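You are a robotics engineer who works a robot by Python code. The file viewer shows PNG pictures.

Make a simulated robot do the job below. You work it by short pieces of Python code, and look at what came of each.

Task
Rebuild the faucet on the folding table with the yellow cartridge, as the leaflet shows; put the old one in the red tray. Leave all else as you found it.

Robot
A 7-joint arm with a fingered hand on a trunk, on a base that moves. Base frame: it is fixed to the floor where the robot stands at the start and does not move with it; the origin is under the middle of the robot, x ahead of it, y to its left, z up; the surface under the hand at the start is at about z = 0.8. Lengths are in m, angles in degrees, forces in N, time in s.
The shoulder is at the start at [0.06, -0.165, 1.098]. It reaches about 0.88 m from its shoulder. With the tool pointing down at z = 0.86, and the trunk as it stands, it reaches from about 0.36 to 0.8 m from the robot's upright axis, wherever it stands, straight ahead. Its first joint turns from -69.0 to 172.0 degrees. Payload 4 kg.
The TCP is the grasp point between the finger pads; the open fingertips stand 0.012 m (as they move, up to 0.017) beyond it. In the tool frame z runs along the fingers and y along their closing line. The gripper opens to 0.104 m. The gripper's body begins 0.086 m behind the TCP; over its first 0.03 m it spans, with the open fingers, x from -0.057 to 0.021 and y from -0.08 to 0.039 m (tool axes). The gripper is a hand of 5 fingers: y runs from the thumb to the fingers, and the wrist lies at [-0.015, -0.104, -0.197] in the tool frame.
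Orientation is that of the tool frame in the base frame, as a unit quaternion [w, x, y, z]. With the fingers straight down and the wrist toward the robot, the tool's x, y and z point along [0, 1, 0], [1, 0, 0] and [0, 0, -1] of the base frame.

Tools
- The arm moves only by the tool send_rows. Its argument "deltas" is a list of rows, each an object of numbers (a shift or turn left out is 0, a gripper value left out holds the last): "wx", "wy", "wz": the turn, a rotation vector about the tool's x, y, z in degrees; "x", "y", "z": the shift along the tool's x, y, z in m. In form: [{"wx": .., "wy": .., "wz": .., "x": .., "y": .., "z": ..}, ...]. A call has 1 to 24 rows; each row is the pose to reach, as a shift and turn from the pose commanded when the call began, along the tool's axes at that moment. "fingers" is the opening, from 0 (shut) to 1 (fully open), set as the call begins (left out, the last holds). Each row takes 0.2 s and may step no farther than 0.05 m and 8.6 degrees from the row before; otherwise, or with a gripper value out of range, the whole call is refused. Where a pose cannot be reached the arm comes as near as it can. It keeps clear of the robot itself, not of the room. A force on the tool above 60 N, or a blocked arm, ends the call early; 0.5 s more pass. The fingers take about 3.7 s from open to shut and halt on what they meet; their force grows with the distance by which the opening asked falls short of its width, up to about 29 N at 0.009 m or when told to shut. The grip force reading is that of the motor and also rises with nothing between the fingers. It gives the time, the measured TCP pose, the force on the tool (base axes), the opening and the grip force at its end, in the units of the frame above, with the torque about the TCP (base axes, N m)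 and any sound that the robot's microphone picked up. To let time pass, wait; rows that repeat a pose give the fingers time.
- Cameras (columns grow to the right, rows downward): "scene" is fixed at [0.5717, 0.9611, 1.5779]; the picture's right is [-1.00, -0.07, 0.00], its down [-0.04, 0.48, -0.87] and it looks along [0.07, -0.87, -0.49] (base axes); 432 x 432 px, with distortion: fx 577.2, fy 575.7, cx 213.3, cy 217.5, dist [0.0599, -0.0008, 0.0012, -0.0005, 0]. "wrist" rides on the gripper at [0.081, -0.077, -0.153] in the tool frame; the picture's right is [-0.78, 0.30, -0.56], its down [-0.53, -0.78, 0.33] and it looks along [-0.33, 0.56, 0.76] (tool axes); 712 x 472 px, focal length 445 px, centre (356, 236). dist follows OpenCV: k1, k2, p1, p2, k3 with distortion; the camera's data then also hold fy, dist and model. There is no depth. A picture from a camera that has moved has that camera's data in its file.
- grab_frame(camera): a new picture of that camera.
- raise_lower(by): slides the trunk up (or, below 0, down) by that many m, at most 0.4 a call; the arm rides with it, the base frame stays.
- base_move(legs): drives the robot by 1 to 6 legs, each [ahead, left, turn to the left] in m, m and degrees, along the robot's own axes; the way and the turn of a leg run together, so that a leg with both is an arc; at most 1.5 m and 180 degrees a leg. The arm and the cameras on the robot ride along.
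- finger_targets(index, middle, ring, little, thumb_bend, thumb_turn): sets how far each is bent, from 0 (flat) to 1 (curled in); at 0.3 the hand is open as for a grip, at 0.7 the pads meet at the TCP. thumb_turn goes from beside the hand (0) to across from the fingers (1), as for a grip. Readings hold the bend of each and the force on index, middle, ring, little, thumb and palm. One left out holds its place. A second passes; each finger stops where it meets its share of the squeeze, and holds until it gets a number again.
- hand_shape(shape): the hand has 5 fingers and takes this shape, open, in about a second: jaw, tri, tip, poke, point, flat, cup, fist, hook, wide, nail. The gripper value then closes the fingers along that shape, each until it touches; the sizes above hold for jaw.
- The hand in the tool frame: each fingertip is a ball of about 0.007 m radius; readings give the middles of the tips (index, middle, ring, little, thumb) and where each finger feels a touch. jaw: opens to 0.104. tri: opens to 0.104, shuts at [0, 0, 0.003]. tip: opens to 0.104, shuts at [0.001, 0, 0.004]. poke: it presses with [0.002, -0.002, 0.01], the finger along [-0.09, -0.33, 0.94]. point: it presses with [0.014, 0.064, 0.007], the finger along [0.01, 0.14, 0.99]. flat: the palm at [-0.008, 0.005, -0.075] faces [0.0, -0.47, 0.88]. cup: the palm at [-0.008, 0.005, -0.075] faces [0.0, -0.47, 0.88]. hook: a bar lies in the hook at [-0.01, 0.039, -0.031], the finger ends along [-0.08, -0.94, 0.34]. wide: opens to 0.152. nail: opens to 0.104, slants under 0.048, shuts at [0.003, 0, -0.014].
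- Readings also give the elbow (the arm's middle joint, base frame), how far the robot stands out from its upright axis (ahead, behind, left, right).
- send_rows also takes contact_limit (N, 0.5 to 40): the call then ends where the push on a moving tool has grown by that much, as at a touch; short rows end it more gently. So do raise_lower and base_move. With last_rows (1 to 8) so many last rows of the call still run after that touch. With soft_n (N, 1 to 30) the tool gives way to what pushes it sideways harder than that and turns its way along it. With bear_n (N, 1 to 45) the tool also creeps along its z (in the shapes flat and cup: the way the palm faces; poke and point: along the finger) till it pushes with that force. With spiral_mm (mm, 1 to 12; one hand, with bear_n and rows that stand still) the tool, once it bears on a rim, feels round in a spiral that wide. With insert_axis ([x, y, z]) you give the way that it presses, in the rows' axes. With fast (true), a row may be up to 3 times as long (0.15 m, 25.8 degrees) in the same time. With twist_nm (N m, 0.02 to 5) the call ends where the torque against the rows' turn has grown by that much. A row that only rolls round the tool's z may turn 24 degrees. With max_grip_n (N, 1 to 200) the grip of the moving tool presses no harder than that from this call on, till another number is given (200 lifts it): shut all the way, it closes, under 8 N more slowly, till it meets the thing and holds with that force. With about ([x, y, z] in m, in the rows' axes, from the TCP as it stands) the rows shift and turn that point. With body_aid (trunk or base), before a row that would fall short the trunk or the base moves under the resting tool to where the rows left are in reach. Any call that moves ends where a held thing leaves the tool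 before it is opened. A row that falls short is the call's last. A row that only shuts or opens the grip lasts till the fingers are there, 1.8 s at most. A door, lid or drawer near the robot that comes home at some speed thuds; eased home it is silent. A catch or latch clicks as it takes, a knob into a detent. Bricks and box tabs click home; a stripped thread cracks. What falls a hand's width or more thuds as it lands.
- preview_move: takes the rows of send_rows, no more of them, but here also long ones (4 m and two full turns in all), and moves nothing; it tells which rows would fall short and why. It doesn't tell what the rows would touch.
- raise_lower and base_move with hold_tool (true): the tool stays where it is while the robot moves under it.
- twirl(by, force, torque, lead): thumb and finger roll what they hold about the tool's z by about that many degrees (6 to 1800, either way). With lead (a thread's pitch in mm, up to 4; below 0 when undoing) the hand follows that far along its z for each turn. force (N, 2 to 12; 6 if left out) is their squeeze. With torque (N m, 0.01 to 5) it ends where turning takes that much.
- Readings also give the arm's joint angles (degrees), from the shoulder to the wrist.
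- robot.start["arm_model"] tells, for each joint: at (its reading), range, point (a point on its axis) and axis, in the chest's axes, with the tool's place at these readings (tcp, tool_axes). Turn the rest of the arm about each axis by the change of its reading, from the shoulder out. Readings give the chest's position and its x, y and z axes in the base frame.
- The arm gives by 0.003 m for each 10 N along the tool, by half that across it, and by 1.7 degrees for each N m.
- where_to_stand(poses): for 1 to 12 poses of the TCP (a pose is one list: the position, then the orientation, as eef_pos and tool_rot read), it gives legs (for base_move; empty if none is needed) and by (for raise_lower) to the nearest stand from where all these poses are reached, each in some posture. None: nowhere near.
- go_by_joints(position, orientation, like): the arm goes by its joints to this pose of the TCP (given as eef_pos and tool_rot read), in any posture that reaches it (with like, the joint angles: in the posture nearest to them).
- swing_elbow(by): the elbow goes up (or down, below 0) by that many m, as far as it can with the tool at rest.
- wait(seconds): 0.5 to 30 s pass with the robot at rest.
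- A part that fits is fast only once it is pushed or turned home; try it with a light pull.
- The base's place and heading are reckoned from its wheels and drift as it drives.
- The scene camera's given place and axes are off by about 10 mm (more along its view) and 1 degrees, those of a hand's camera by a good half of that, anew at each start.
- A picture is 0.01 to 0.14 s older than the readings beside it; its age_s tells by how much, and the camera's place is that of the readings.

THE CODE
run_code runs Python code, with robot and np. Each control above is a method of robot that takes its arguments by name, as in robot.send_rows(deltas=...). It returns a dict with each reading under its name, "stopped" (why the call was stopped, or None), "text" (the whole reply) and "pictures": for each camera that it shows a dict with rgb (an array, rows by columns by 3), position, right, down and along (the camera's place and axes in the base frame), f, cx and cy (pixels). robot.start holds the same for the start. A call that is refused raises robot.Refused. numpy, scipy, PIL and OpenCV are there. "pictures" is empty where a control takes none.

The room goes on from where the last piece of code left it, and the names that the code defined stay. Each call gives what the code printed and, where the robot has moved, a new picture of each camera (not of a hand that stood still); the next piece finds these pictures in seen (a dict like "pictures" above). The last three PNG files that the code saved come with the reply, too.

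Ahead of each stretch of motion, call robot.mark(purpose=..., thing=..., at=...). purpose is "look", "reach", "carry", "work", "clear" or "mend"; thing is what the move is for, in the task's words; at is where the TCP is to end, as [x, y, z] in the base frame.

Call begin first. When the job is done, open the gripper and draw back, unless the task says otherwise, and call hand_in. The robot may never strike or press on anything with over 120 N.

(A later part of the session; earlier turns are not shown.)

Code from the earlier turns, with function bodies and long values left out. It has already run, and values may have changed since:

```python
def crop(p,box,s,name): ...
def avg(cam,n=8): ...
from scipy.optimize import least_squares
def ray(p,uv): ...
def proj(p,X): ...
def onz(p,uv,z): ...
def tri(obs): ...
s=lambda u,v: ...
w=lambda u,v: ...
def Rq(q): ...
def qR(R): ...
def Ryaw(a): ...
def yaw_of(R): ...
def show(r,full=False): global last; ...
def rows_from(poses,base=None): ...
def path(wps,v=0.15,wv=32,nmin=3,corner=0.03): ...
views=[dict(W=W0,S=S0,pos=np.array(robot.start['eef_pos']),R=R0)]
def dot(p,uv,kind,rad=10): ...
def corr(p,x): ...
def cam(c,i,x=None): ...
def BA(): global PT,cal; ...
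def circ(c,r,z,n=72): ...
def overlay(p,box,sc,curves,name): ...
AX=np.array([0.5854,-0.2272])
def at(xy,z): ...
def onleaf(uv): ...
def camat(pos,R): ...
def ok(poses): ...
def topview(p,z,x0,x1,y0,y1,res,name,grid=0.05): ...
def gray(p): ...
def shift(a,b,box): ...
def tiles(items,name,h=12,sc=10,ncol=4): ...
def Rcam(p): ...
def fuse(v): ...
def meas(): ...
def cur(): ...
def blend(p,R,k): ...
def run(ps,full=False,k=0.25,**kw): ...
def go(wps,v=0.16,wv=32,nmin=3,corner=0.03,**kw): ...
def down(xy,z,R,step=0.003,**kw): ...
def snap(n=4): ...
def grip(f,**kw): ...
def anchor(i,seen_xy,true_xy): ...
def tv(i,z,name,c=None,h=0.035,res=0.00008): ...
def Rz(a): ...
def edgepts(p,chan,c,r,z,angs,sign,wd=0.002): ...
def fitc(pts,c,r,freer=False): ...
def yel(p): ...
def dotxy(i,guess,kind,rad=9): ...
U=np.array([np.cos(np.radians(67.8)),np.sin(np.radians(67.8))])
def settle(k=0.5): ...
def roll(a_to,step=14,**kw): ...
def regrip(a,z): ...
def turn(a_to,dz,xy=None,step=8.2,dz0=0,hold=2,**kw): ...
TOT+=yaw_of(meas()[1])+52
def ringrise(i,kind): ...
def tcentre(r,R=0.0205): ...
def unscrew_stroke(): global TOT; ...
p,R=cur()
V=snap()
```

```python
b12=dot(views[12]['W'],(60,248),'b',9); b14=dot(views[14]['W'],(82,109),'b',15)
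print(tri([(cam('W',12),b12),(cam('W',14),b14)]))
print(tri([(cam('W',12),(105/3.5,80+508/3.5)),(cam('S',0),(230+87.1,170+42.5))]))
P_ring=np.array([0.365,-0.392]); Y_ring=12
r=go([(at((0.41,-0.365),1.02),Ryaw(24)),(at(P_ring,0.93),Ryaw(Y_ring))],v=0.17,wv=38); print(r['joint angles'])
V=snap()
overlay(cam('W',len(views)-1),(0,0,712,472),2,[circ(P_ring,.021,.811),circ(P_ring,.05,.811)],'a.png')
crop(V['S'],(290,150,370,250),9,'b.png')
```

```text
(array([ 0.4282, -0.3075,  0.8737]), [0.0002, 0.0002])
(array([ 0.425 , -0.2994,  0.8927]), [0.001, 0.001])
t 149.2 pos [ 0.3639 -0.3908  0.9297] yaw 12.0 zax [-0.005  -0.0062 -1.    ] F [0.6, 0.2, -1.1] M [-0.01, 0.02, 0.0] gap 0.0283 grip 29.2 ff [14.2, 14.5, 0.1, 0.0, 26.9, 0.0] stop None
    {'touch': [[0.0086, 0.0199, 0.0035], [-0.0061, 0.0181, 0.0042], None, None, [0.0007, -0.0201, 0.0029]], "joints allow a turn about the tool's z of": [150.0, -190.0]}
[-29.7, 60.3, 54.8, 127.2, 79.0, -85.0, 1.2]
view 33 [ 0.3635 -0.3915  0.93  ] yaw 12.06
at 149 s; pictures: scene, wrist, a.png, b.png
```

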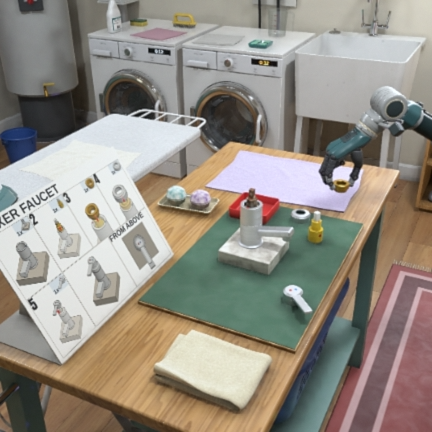

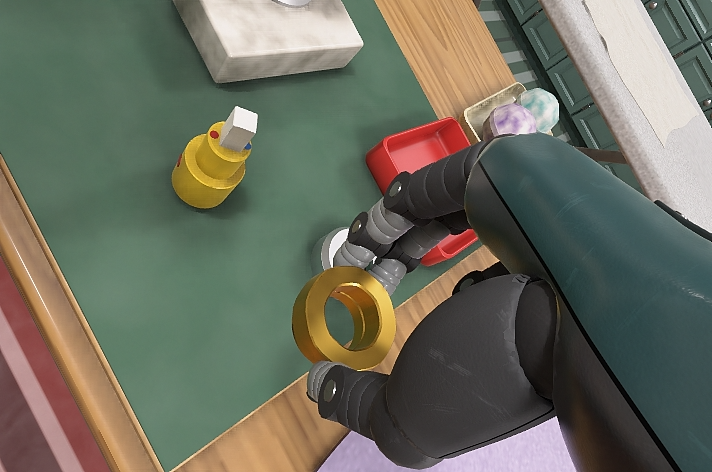

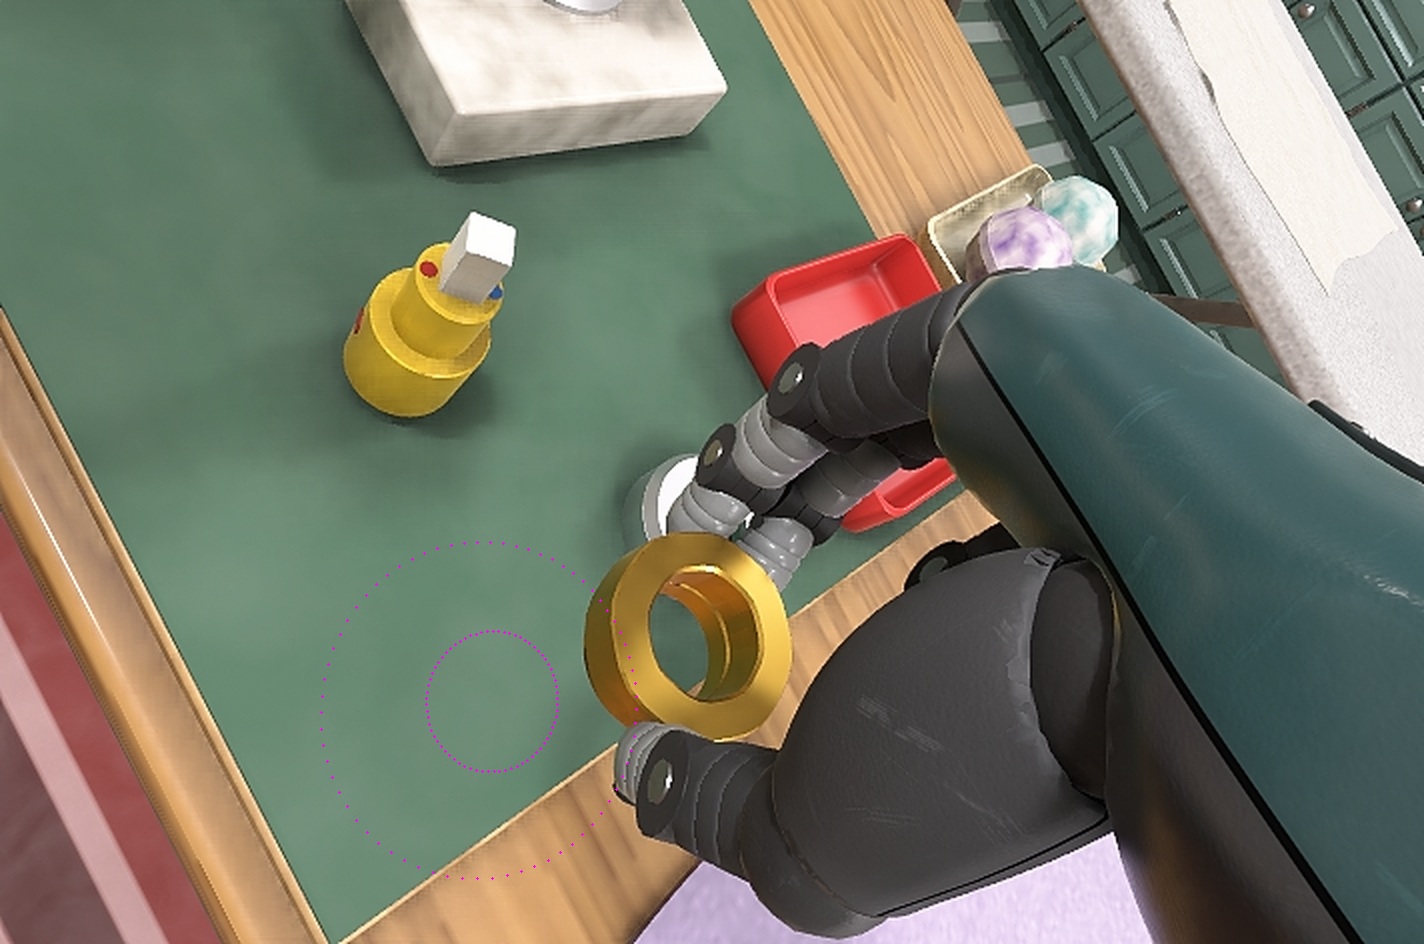

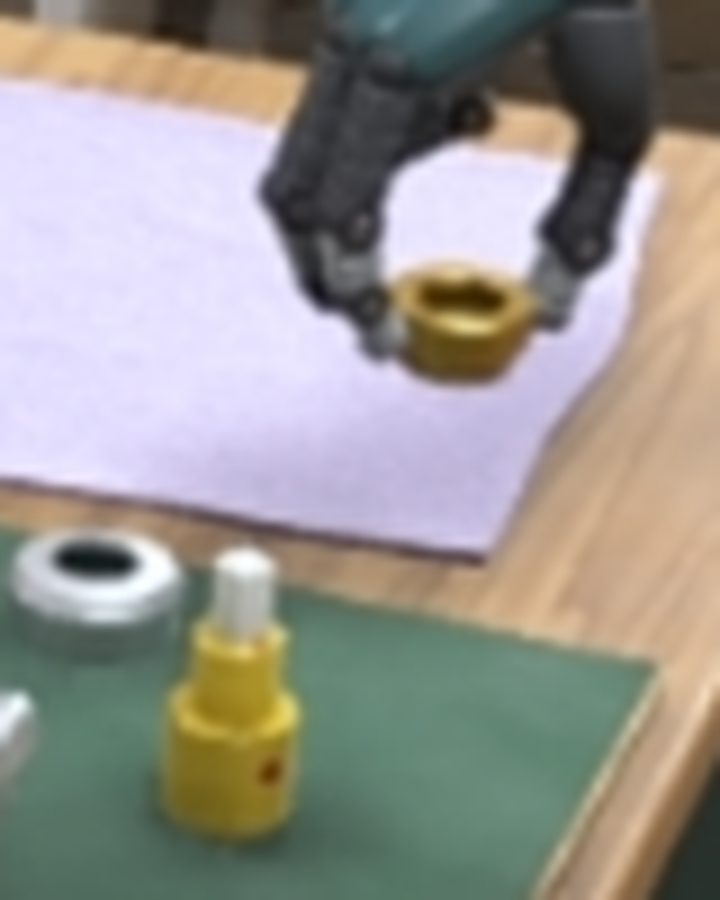

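```python
P_ring=np.array([0.366,-0.387])
r=go([(at(P_ring,0.838),Ryaw(Y_ring))],v=0.14)
r=down(P_ring,0.818,Ryaw(Y_ring),step=0.002,contact_limit=3)
V=snap(2); D_ring=cur(); print(D_ring[0])
assert r['stopped']
robot.mark(purpose='clear',thing='brass ring of the faucet',at=[0.366,-0.387,0.93])
r=grip(0.58)
V=snap()
crop(views[-2]['W'],(250,220,450,410),5,'a.png');crop(V['W'],(250,220,450,410),5,'b.png')
crop(V['W'],(0,0,400,300),3,'c.png')
```

```text
t 151.4 pos [ 0.3662 -0.3873  0.8389] yaw 12.0 zax [-0.0028 -0.0003 -1.    ] F [0.4, 0.1, -0.7] M [0.01, 0.0, 0.01] gap 0.0282 grip 28.9 ff [14.0, 15.5, 0.0, 0.1, 27.3, 0.0] stop None
    {'touch': [[0.0082, 0.0198, 0.0039], [-0.0061, 0.0187, 0.0047], None, None, [-0.0015, -0.0199, 0.0032]], "joints allow a turn about the tool's z of": [90.0, -80.0]}
t 153.4 pos [ 0.3678 -0.3878  0.8289] yaw 12.0 zax [-0.0028 -0.0003 -1.    ] F [0.1, 0.2, -0.8] M [0.0, 0.01, 0.01] gap 0.0282 grip 28.9 ff [14.7, 14.2, 0.0, 0.0, 27.1, 0.0] stop stopped in row 7: the force on the tool changed by as much as was asked; the commanded pose now lies on the row's line, as far along as the tool got
    {'touch': [[0.0081, 0.0206, 0.0038], [-0.0058, 0.0197, 0.0044], None, None, [-0.0003, -0.0201, 0.003]], "joints allow a turn about the tool's z of": [80.0, -190.0], 'stopped in row 7': "the force on the tool changed by as much as was asked; the commanded pose now lies on the row's line, as far along as the tool got"}
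view 34 [ 0.3676 -0.387   0.8293] yaw 12.09
[ 0.3664 -0.3872  0.8289]
t 155.1 pos [ 0.3662 -0.3867  0.8284] yaw 12.0 zax [-0.0028 -0.0003 -1.    ] F [0.9, -0.4, 0.1] M [0.03, -0.02, 0.03] gap 0.0619 grip 0.2 ff [0.0, 0.1, 0.1, 0.0, 0.0, 0.1] stop None
    {'mean force': [0.24, -0.07, 0.19], "joints allow a turn about the tool's z of": [80.0, -190.0]}
view 35 [ 0.3663 -0.3867  0.8287] yaw 12.06
at 155 s; pictures: scene, wrist, a.png, b.png, c.png
```

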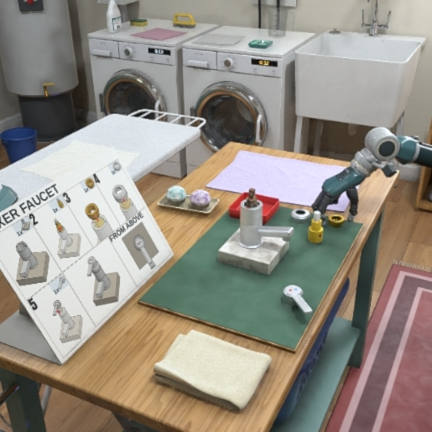

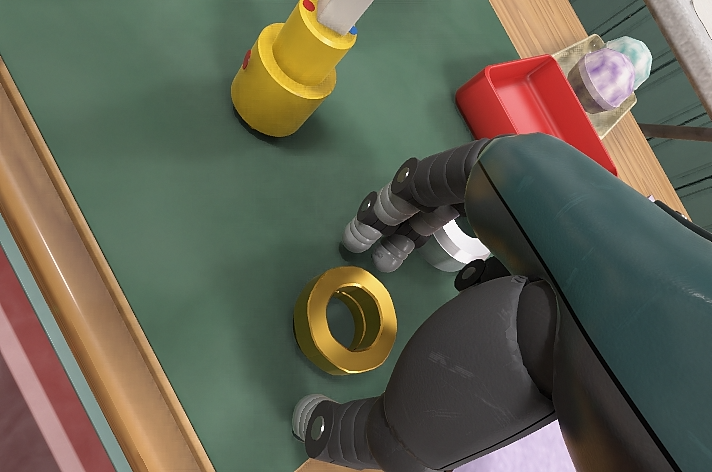

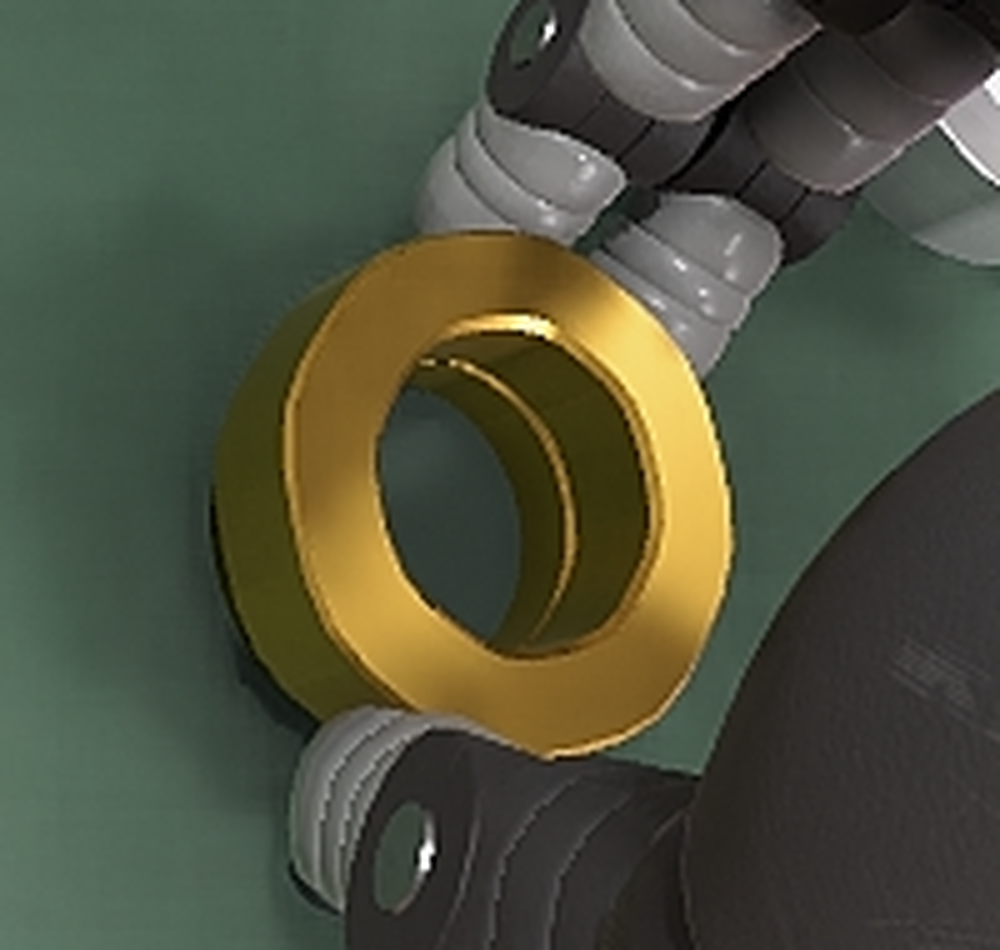

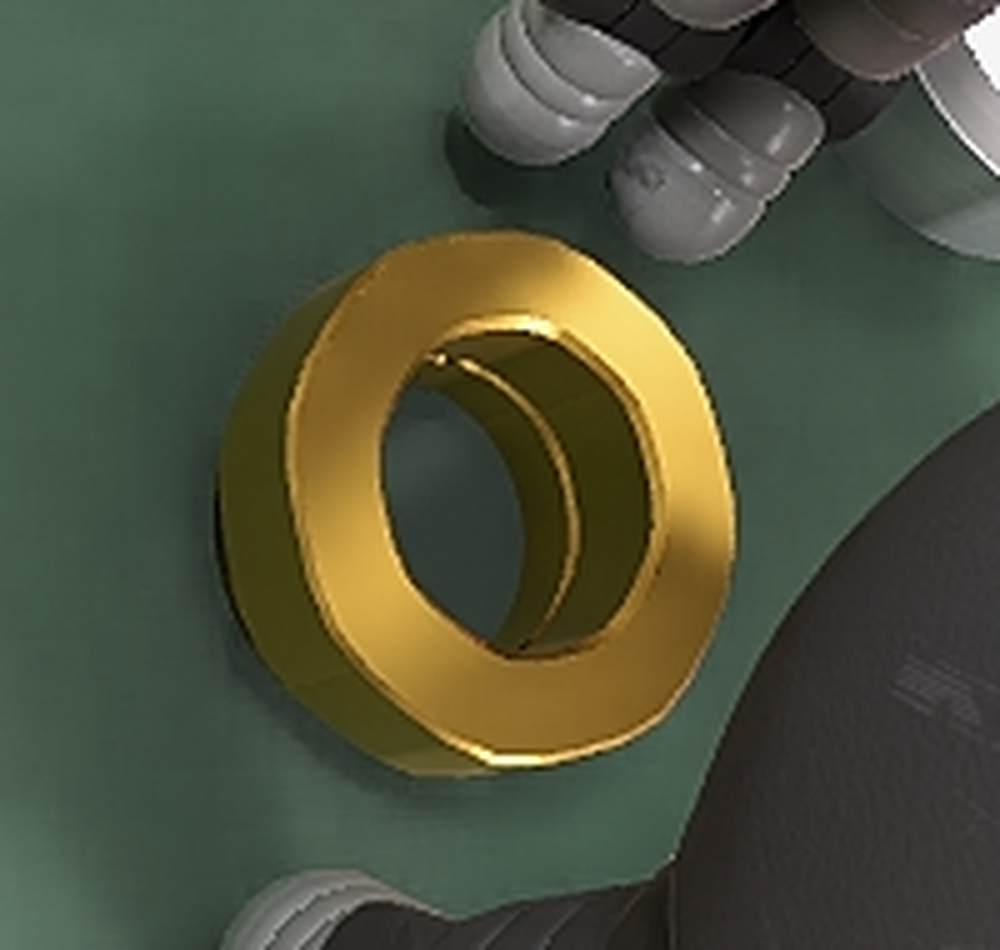

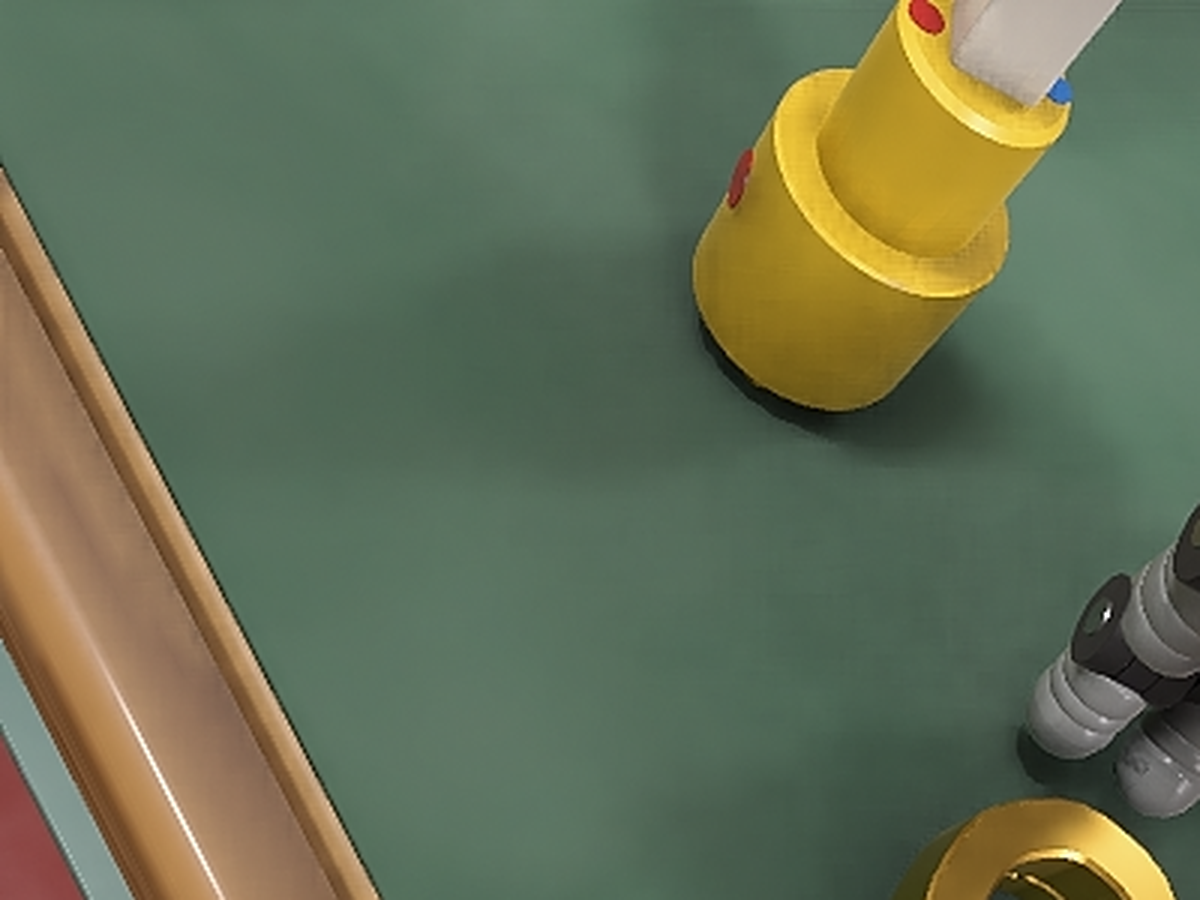

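```python
robot.mark(purpose='reach',thing='old cartridge',at=[0.5854,-0.2275,0.9645])
p=cur()[0]
r=go([(at(p,0.94),Ryaw(12)),(at((0.42,-0.35),1.018),Ryaw(11)),(at(AX,1.018),Ryaw(10))],v=0.18,fingers=0.52); print(r['joint angles'])
V=snap()
csc=[circ(AX,.0262,.9515),circ(AX,.0195,.9515),circ(AX,.0122,.9665)]
overlay(cam('W',len(views)-1),(200,270,360,410),7,csc,'a.png')
_=tv(len(views)-1,0.9515,'b.png')
```

```text
t 158.9 pos [ 0.5859 -0.2271  1.0191] yaw 10.1 zax [ 0.0005 -0.0056 -1.    ] F [0.3, -0.5, 0.5] M [-0.02, -0.02, -0.02] gap 0.0533 grip 0.1 ff [0.0, 0.0, 0.0, 0.0, 0.1, 0.0] stop None
    {"joints allow a turn about the tool's z of": [100.0, -110.0]}
[-43.3, 126.2, 47.0, 101.9, 94.0, -50.7, 34.7]
view 36 [ 0.5859 -0.2272  1.0193] yaw 10.13
at 159 s; pictures: scene, wrist, a.png, b.png
```

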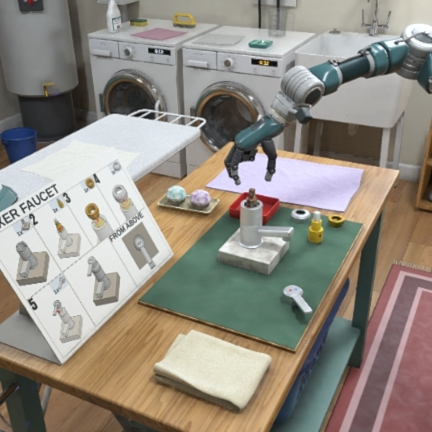

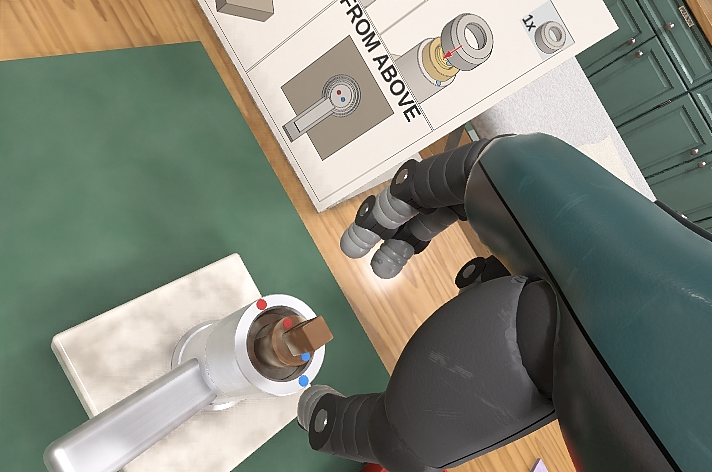

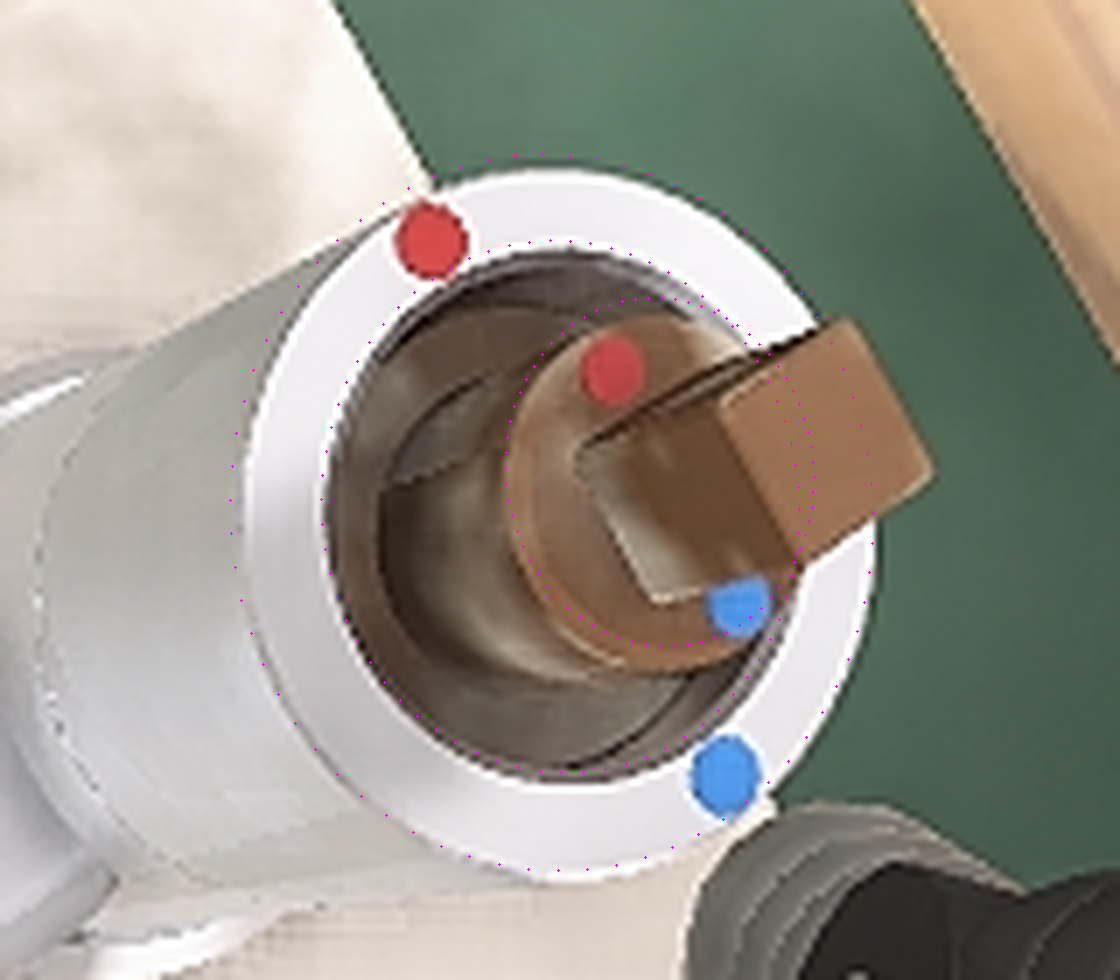

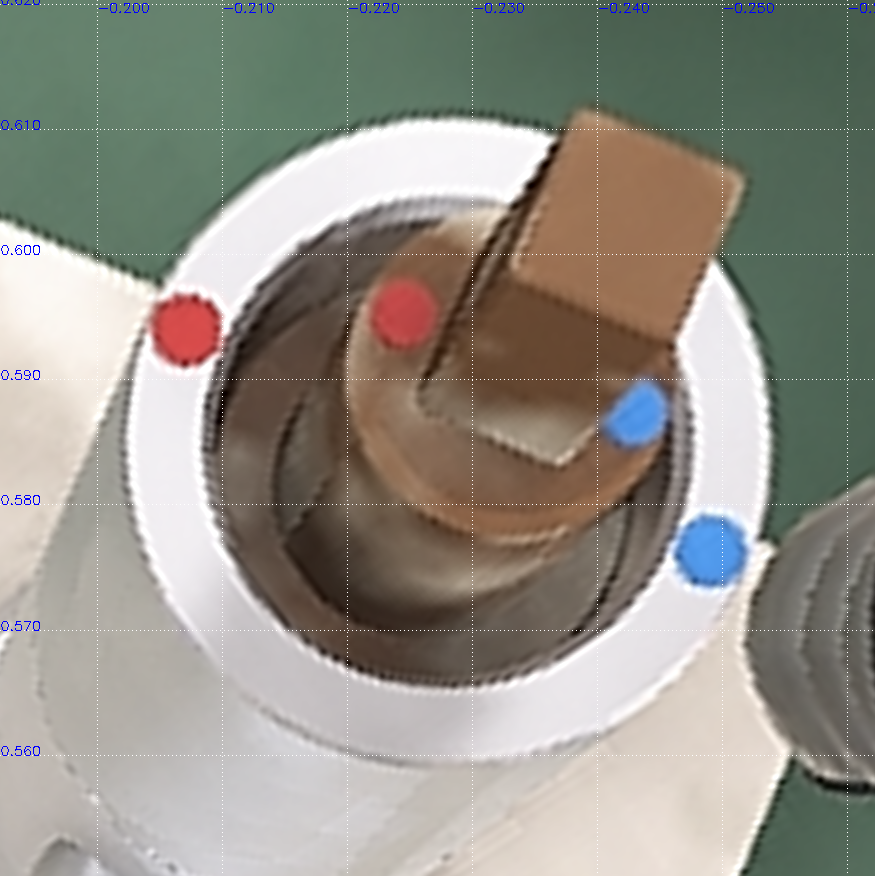

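```python
AX=np.array([0.5851,-0.2281])
blend(views[-1]['pos'],views[-1]['R'],0.6)
r=go([(at(AX,0.9645),Ryaw(10))],v=0.08,fingers=0.38)
V=snap(2); I_old0=len(views)-1
r=grip(0.0,max_grip_n=22); print(r['fingertips'])
V=snap(); I_old1=len(views)-1
crop(views[-2]['W'],(250,220,450,410),5,'a.png');crop(V['W'],(250,220,450,410),5,'b.png')
crop(V['S'],(220,170,285,230),14,'c.png')
```

```text
t 160.4 pos [ 0.5844 -0.2277  0.963 ] yaw 10.1 zax [ 0.0002 -0.0028 -1.    ] F [0.0, 0.1, 0.5] M [0.0, 0.05, 0.01] gap 0.0399 grip 0.0 ff [0.0, 0.3, 0.1, 0.1, 0.1, 0.0] stop None
    {"joints allow a turn about the tool's z of": [100.0, -110.0]}
view 37 [ 0.5844 -0.228   0.9629] yaw 10.12
t 162.3 pos [ 0.5842 -0.2281  0.963 ] yaw 10.2 zax [-0.0049  0.0067 -1.    ] F [1.2, 0.2, 0.9] M [0.0, -0.06, 0.04] gap 0.0206 grip 15.3 ff [2.3, 8.9, 0.1, 0.0, 10.8, 0.0] stop None
    {'mean force': [0.31, -0.1, 0.35], 'touch': [[0.0057, 0.0125, 0.0037], [-0.0071, 0.012, 0.0035], None, None, [0.0005, -0.0099, 0.0024]], "joints allow a turn about the tool's z of": [100.0, -110.0]}
[[0.008, 0.016, 0.0025], [-0.009, 0.0154, 0.0042], [-0.0232, -0.007, -0.0604], [-0.0352, -0.0078, -0.0675], [0.001, -0.0149, 0.0022]]
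view 38 [ 0.5842 -0.2284  0.9628] yaw 10.21
at 162 s; pictures: scene, wrist, a.png, b.png, c.png
```

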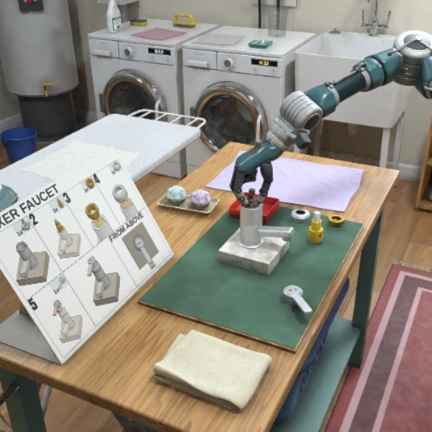

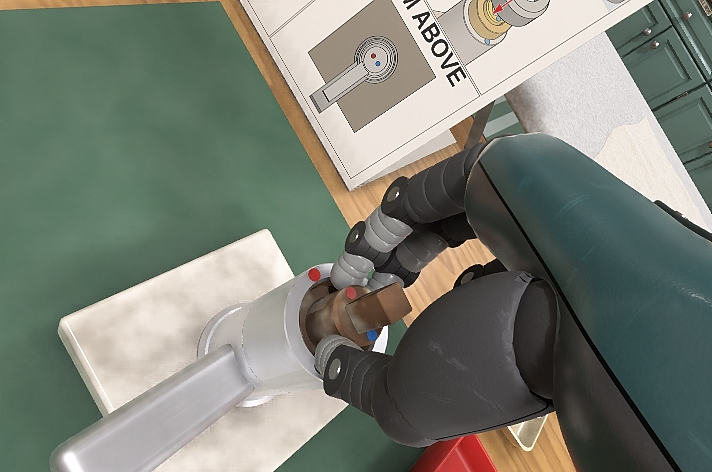

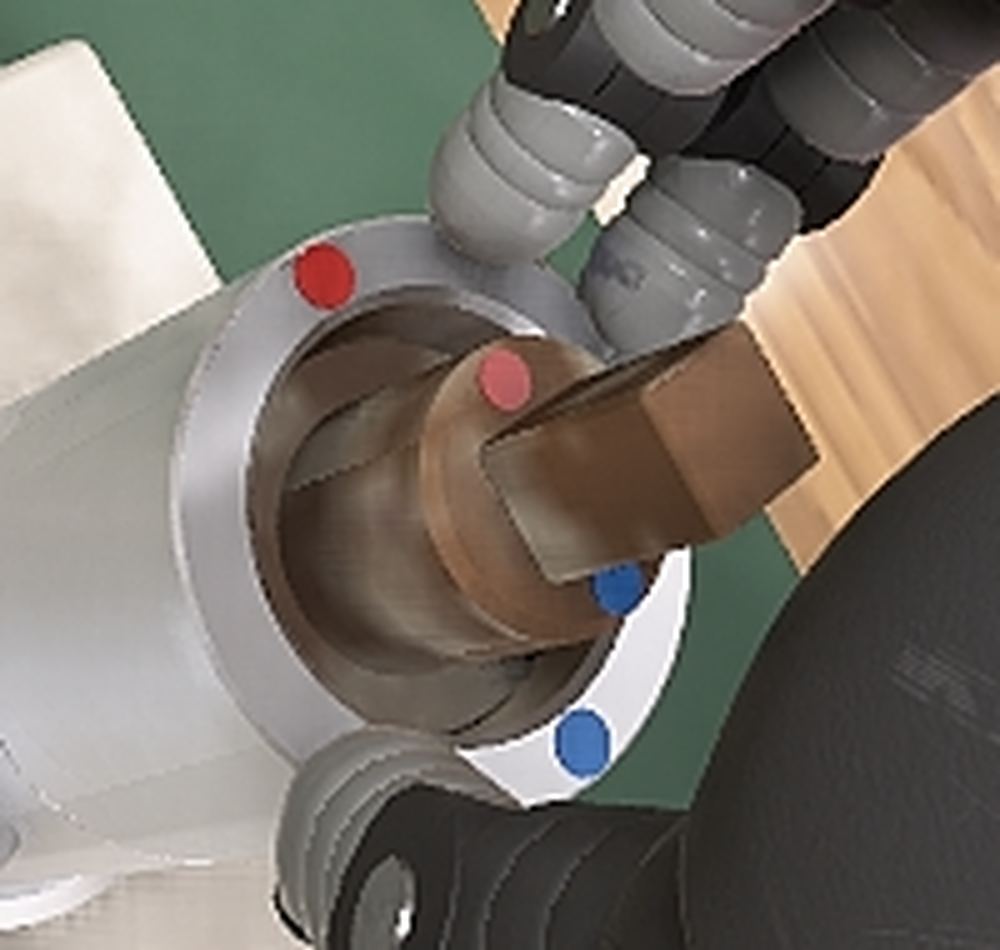

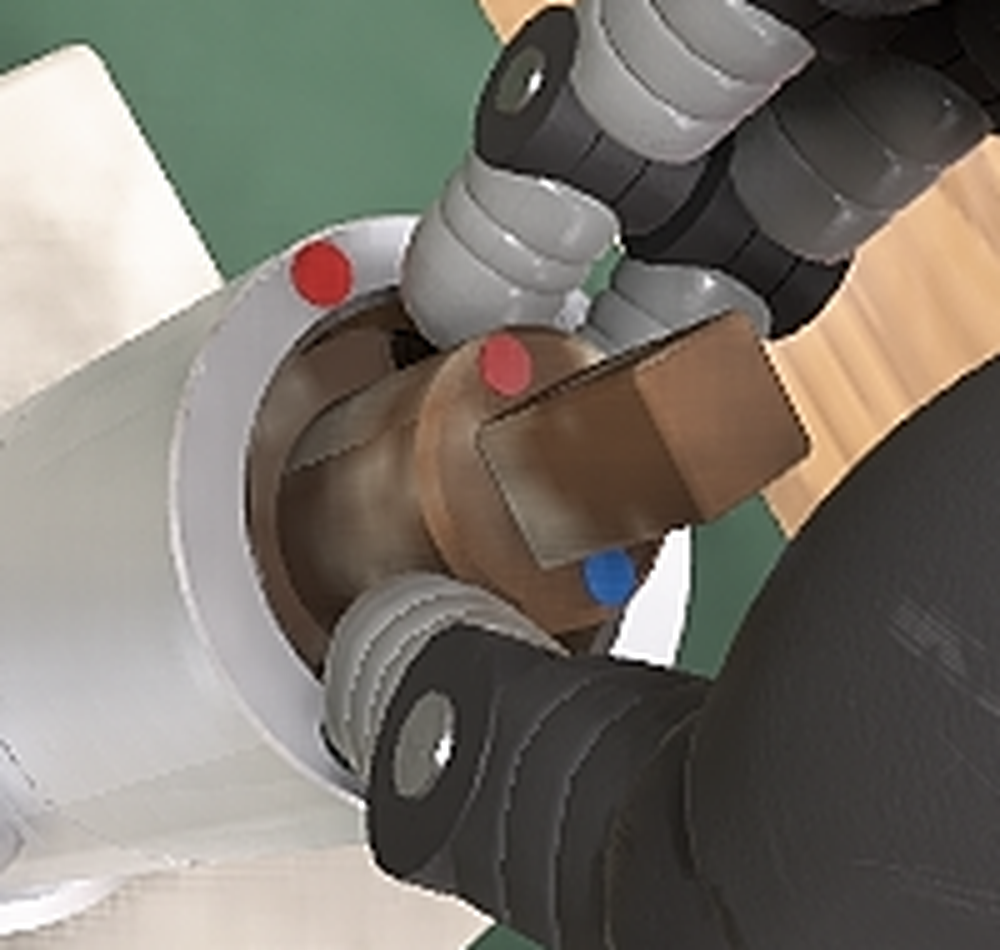

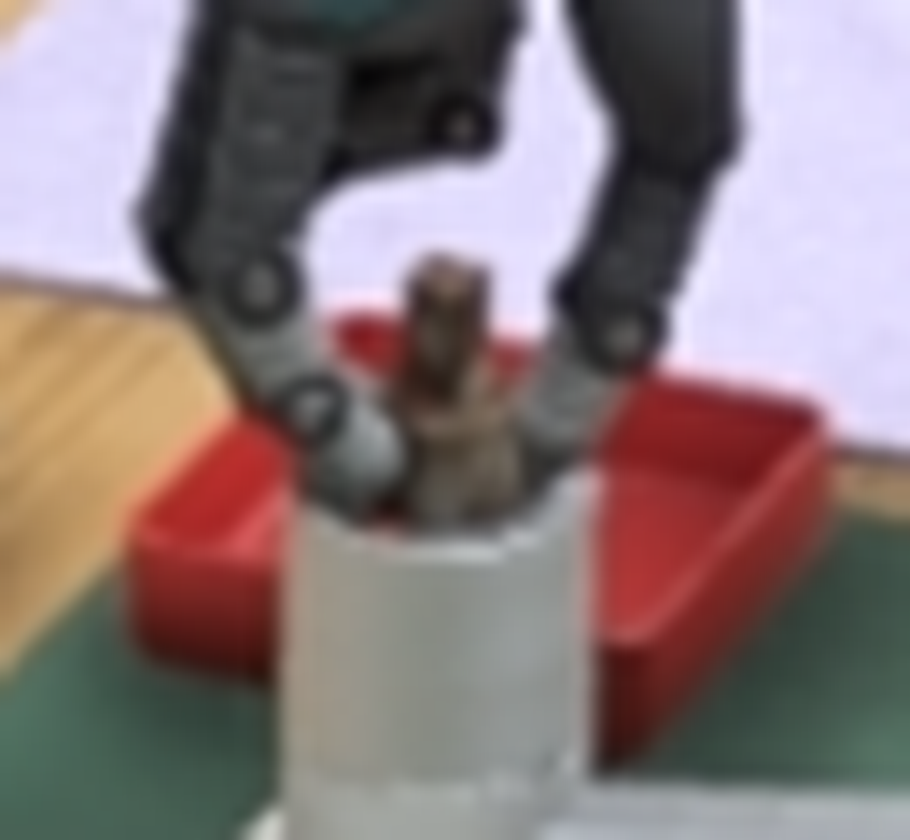

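```python
robot.mark(purpose='carry',thing='old cartridge',at=[0.582,-0.448,0.875])
p,R=cur()
r=run([(p,R)]+[(at(p,z),R) for z in np.linspace(p[2]+0.003,1.032,15)],contact_limit=14)
V=snap(); I_old2=len(views)-1
crop(V['W'],(180,220,450,440),4,'a.png')
crop(V['S'],(220,150,290,230),12,'b.png')
print('tray',[onz(cam('W',12),np.array(uv)/2,0.838) for uv in[(588,355),(775,258),(922,485)]],[onz(cam('W',14),uv,0.838) for uv in[(386,86),(484,49)]])
```

```text
t 166.0 pos [ 0.5839 -0.229   1.0315] yaw 10.1 zax [-0.0048  0.0067 -1.    ] F [0.0, 0.2, -0.2] M [0.0, -0.01, 0.03] gap 0.0177 grip 21.9 ff [5.2, 13.4, 0.1, 0.0, 18.8, 0.0] stop None
    {'touch': [[0.0048, 0.0129, 0.0028], [-0.0085, 0.0126, 0.0039], None, None, [0.0, -0.01, 0.0015]], "joints allow a turn about the tool's z of": [100.0, -110.0]}
view 39 [ 0.5839 -0.2293  1.0315] yaw 10.17
tray [array([ 0.5554, -0.3709,  0.838 ]), array([ 0.6553, -0.4111,  0.838 ]), array([ 0.6138, -0.5132,  0.838 ])] [array([ 0.5613, -0.3713,  0.838 ]), array([ 0.6653, -0.4151,  0.838 ])]
at 166 s; pictures: scene, wrist, a.png, b.png
```

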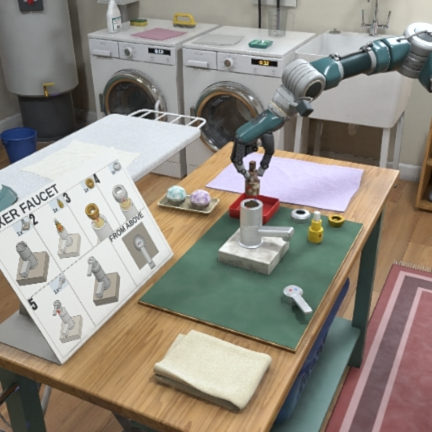

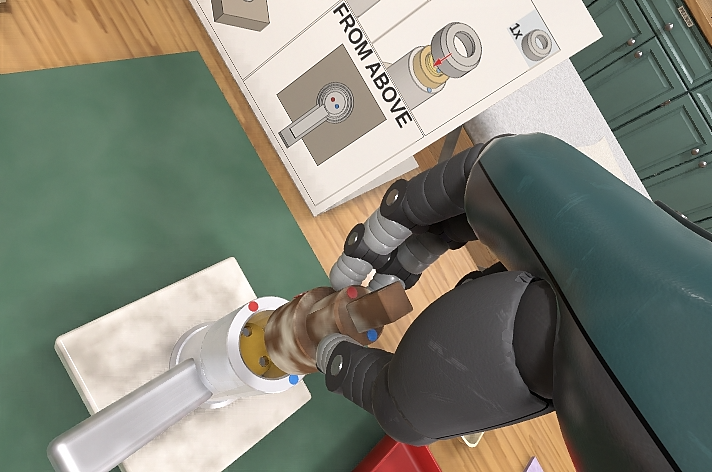

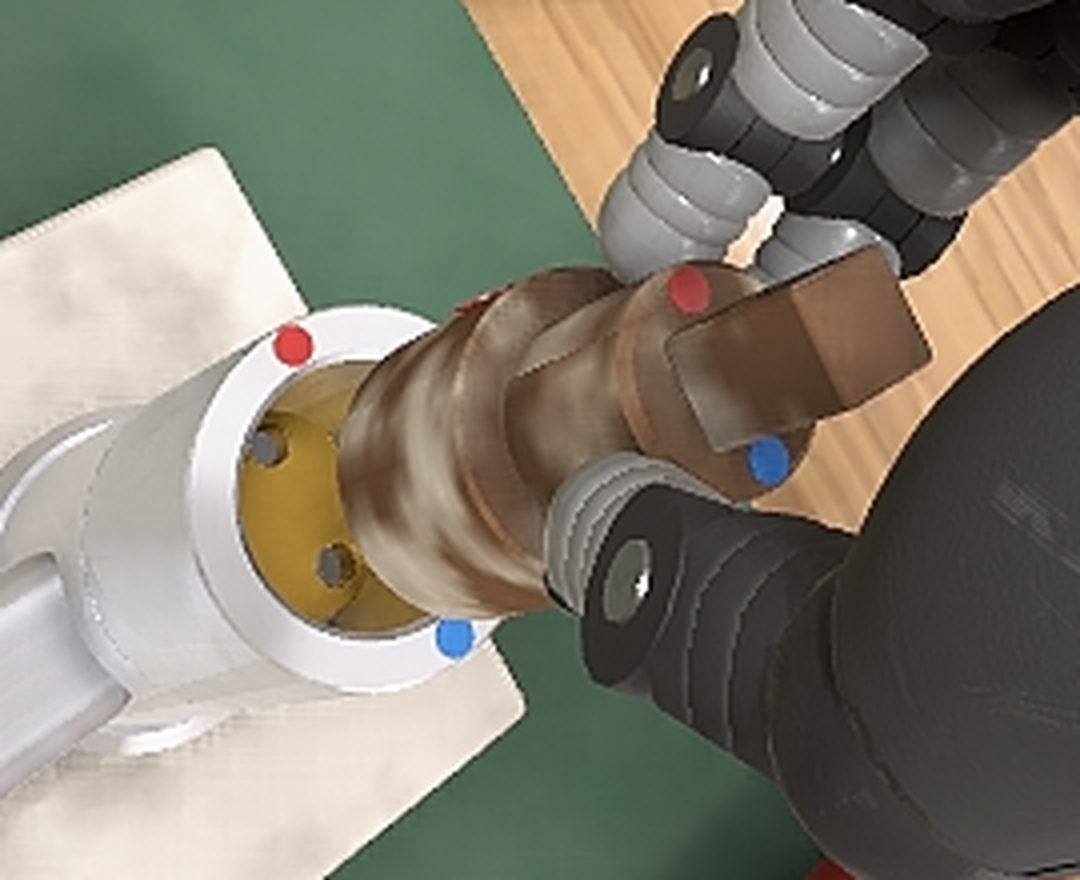

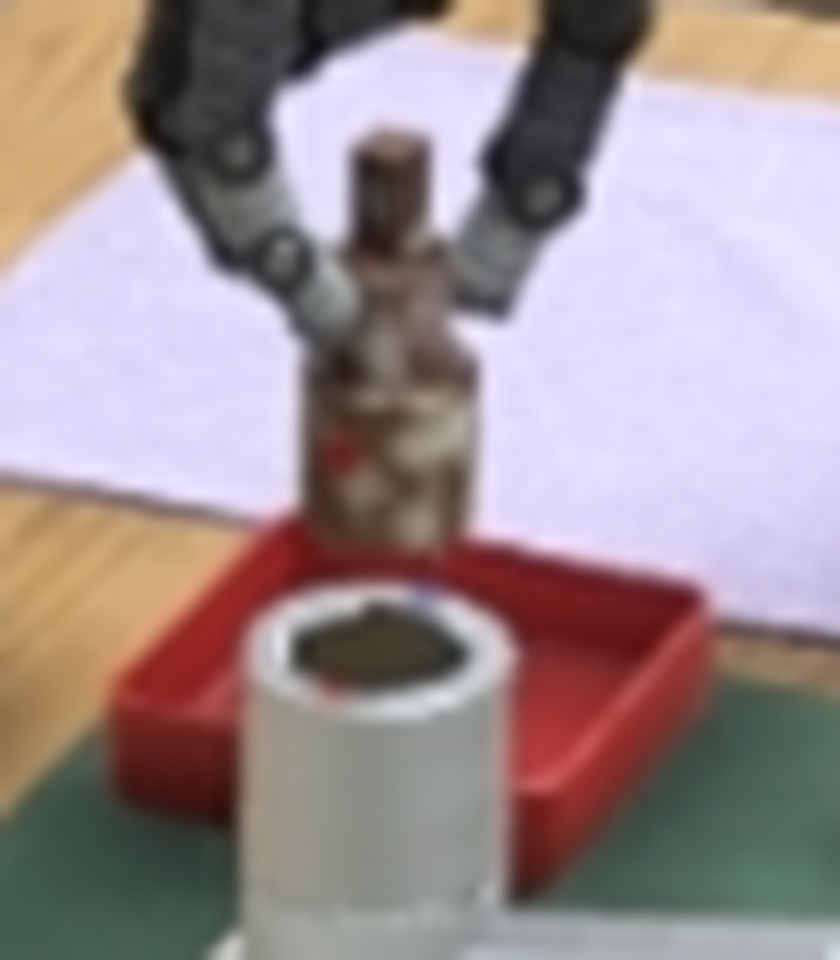

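```python
P_tray=np.array([0.581,-0.443])
r=go([(at((0.582,-0.41),1.03),Ryaw(15)),(at(P_tray,0.96),Ryaw(15)),(at(P_tray,0.886),Ryaw(15))],v=0.17); print(r['joint angles'])
r=down(P_tray,0.862,Ryaw(15),step=0.002,contact_limit=3)
V=snap(2)
crop(V['W'],(180,150,520,472),3,'a.png')
crop(V['S'],(220,150,300,230),11,'b.png')
crop(views[I_old2]['W'],(220,290,310,400),9,'c.png')
```

```text
t 168.9 pos [ 0.5802 -0.4424  0.8848] yaw 14.7 zax [-0.0012 -0.0016 -1.    ] F [-0.1, 0.3, -0.3] M [-0.02, 0.03, 0.02] gap 0.0187 grip 15.5 ff [3.3, 10.9, 0.1, 0.0, 12.9, 0.0] stop None
    {'touch': [[0.0058, 0.0112, 0.0035], [-0.0077, 0.0115, 0.0046], None, None, [-0.0012, -0.0098, 0.0022]], "joints allow a turn about the tool's z of": [140.0, -40.0]}
[-52.9, 110.0, 36.1, 81.6, 115.5, -37.8, -17.2]
t 171.2 pos [ 0.5825 -0.4431  0.8718] yaw 14.5 zax [-0.0012 -0.0016 -1.    ] F [0.0, -0.3, 1.0] M [-0.01, 0.02, -0.03] gap 0.0191 grip 17.3 ff [4.5, 12.3, 0.0, 0.1, 15.5, 0.1] stop stopped in row 9: the force on the tool changed by as much as was asked; the commanded pose now lies on the row's line, as far along as the tool got
    {'touch': [[0.0046, 0.0112, 0.0034], [-0.0072, 0.0112, 0.0035], None, None, [-0.0002, -0.0093, 0.0026]], "joints allow a turn about the tool's z of": [20.0, -40.0], 'stopped in row 9': "the force on the tool changed by as much as was asked; the commanded pose now lies on the row's line, as far along as the tool got"}
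view 40 [ 0.5814 -0.4433  0.8714] yaw 14.63
at 171 s; pictures: scene, wrist, a.png, b.png, c.png
```

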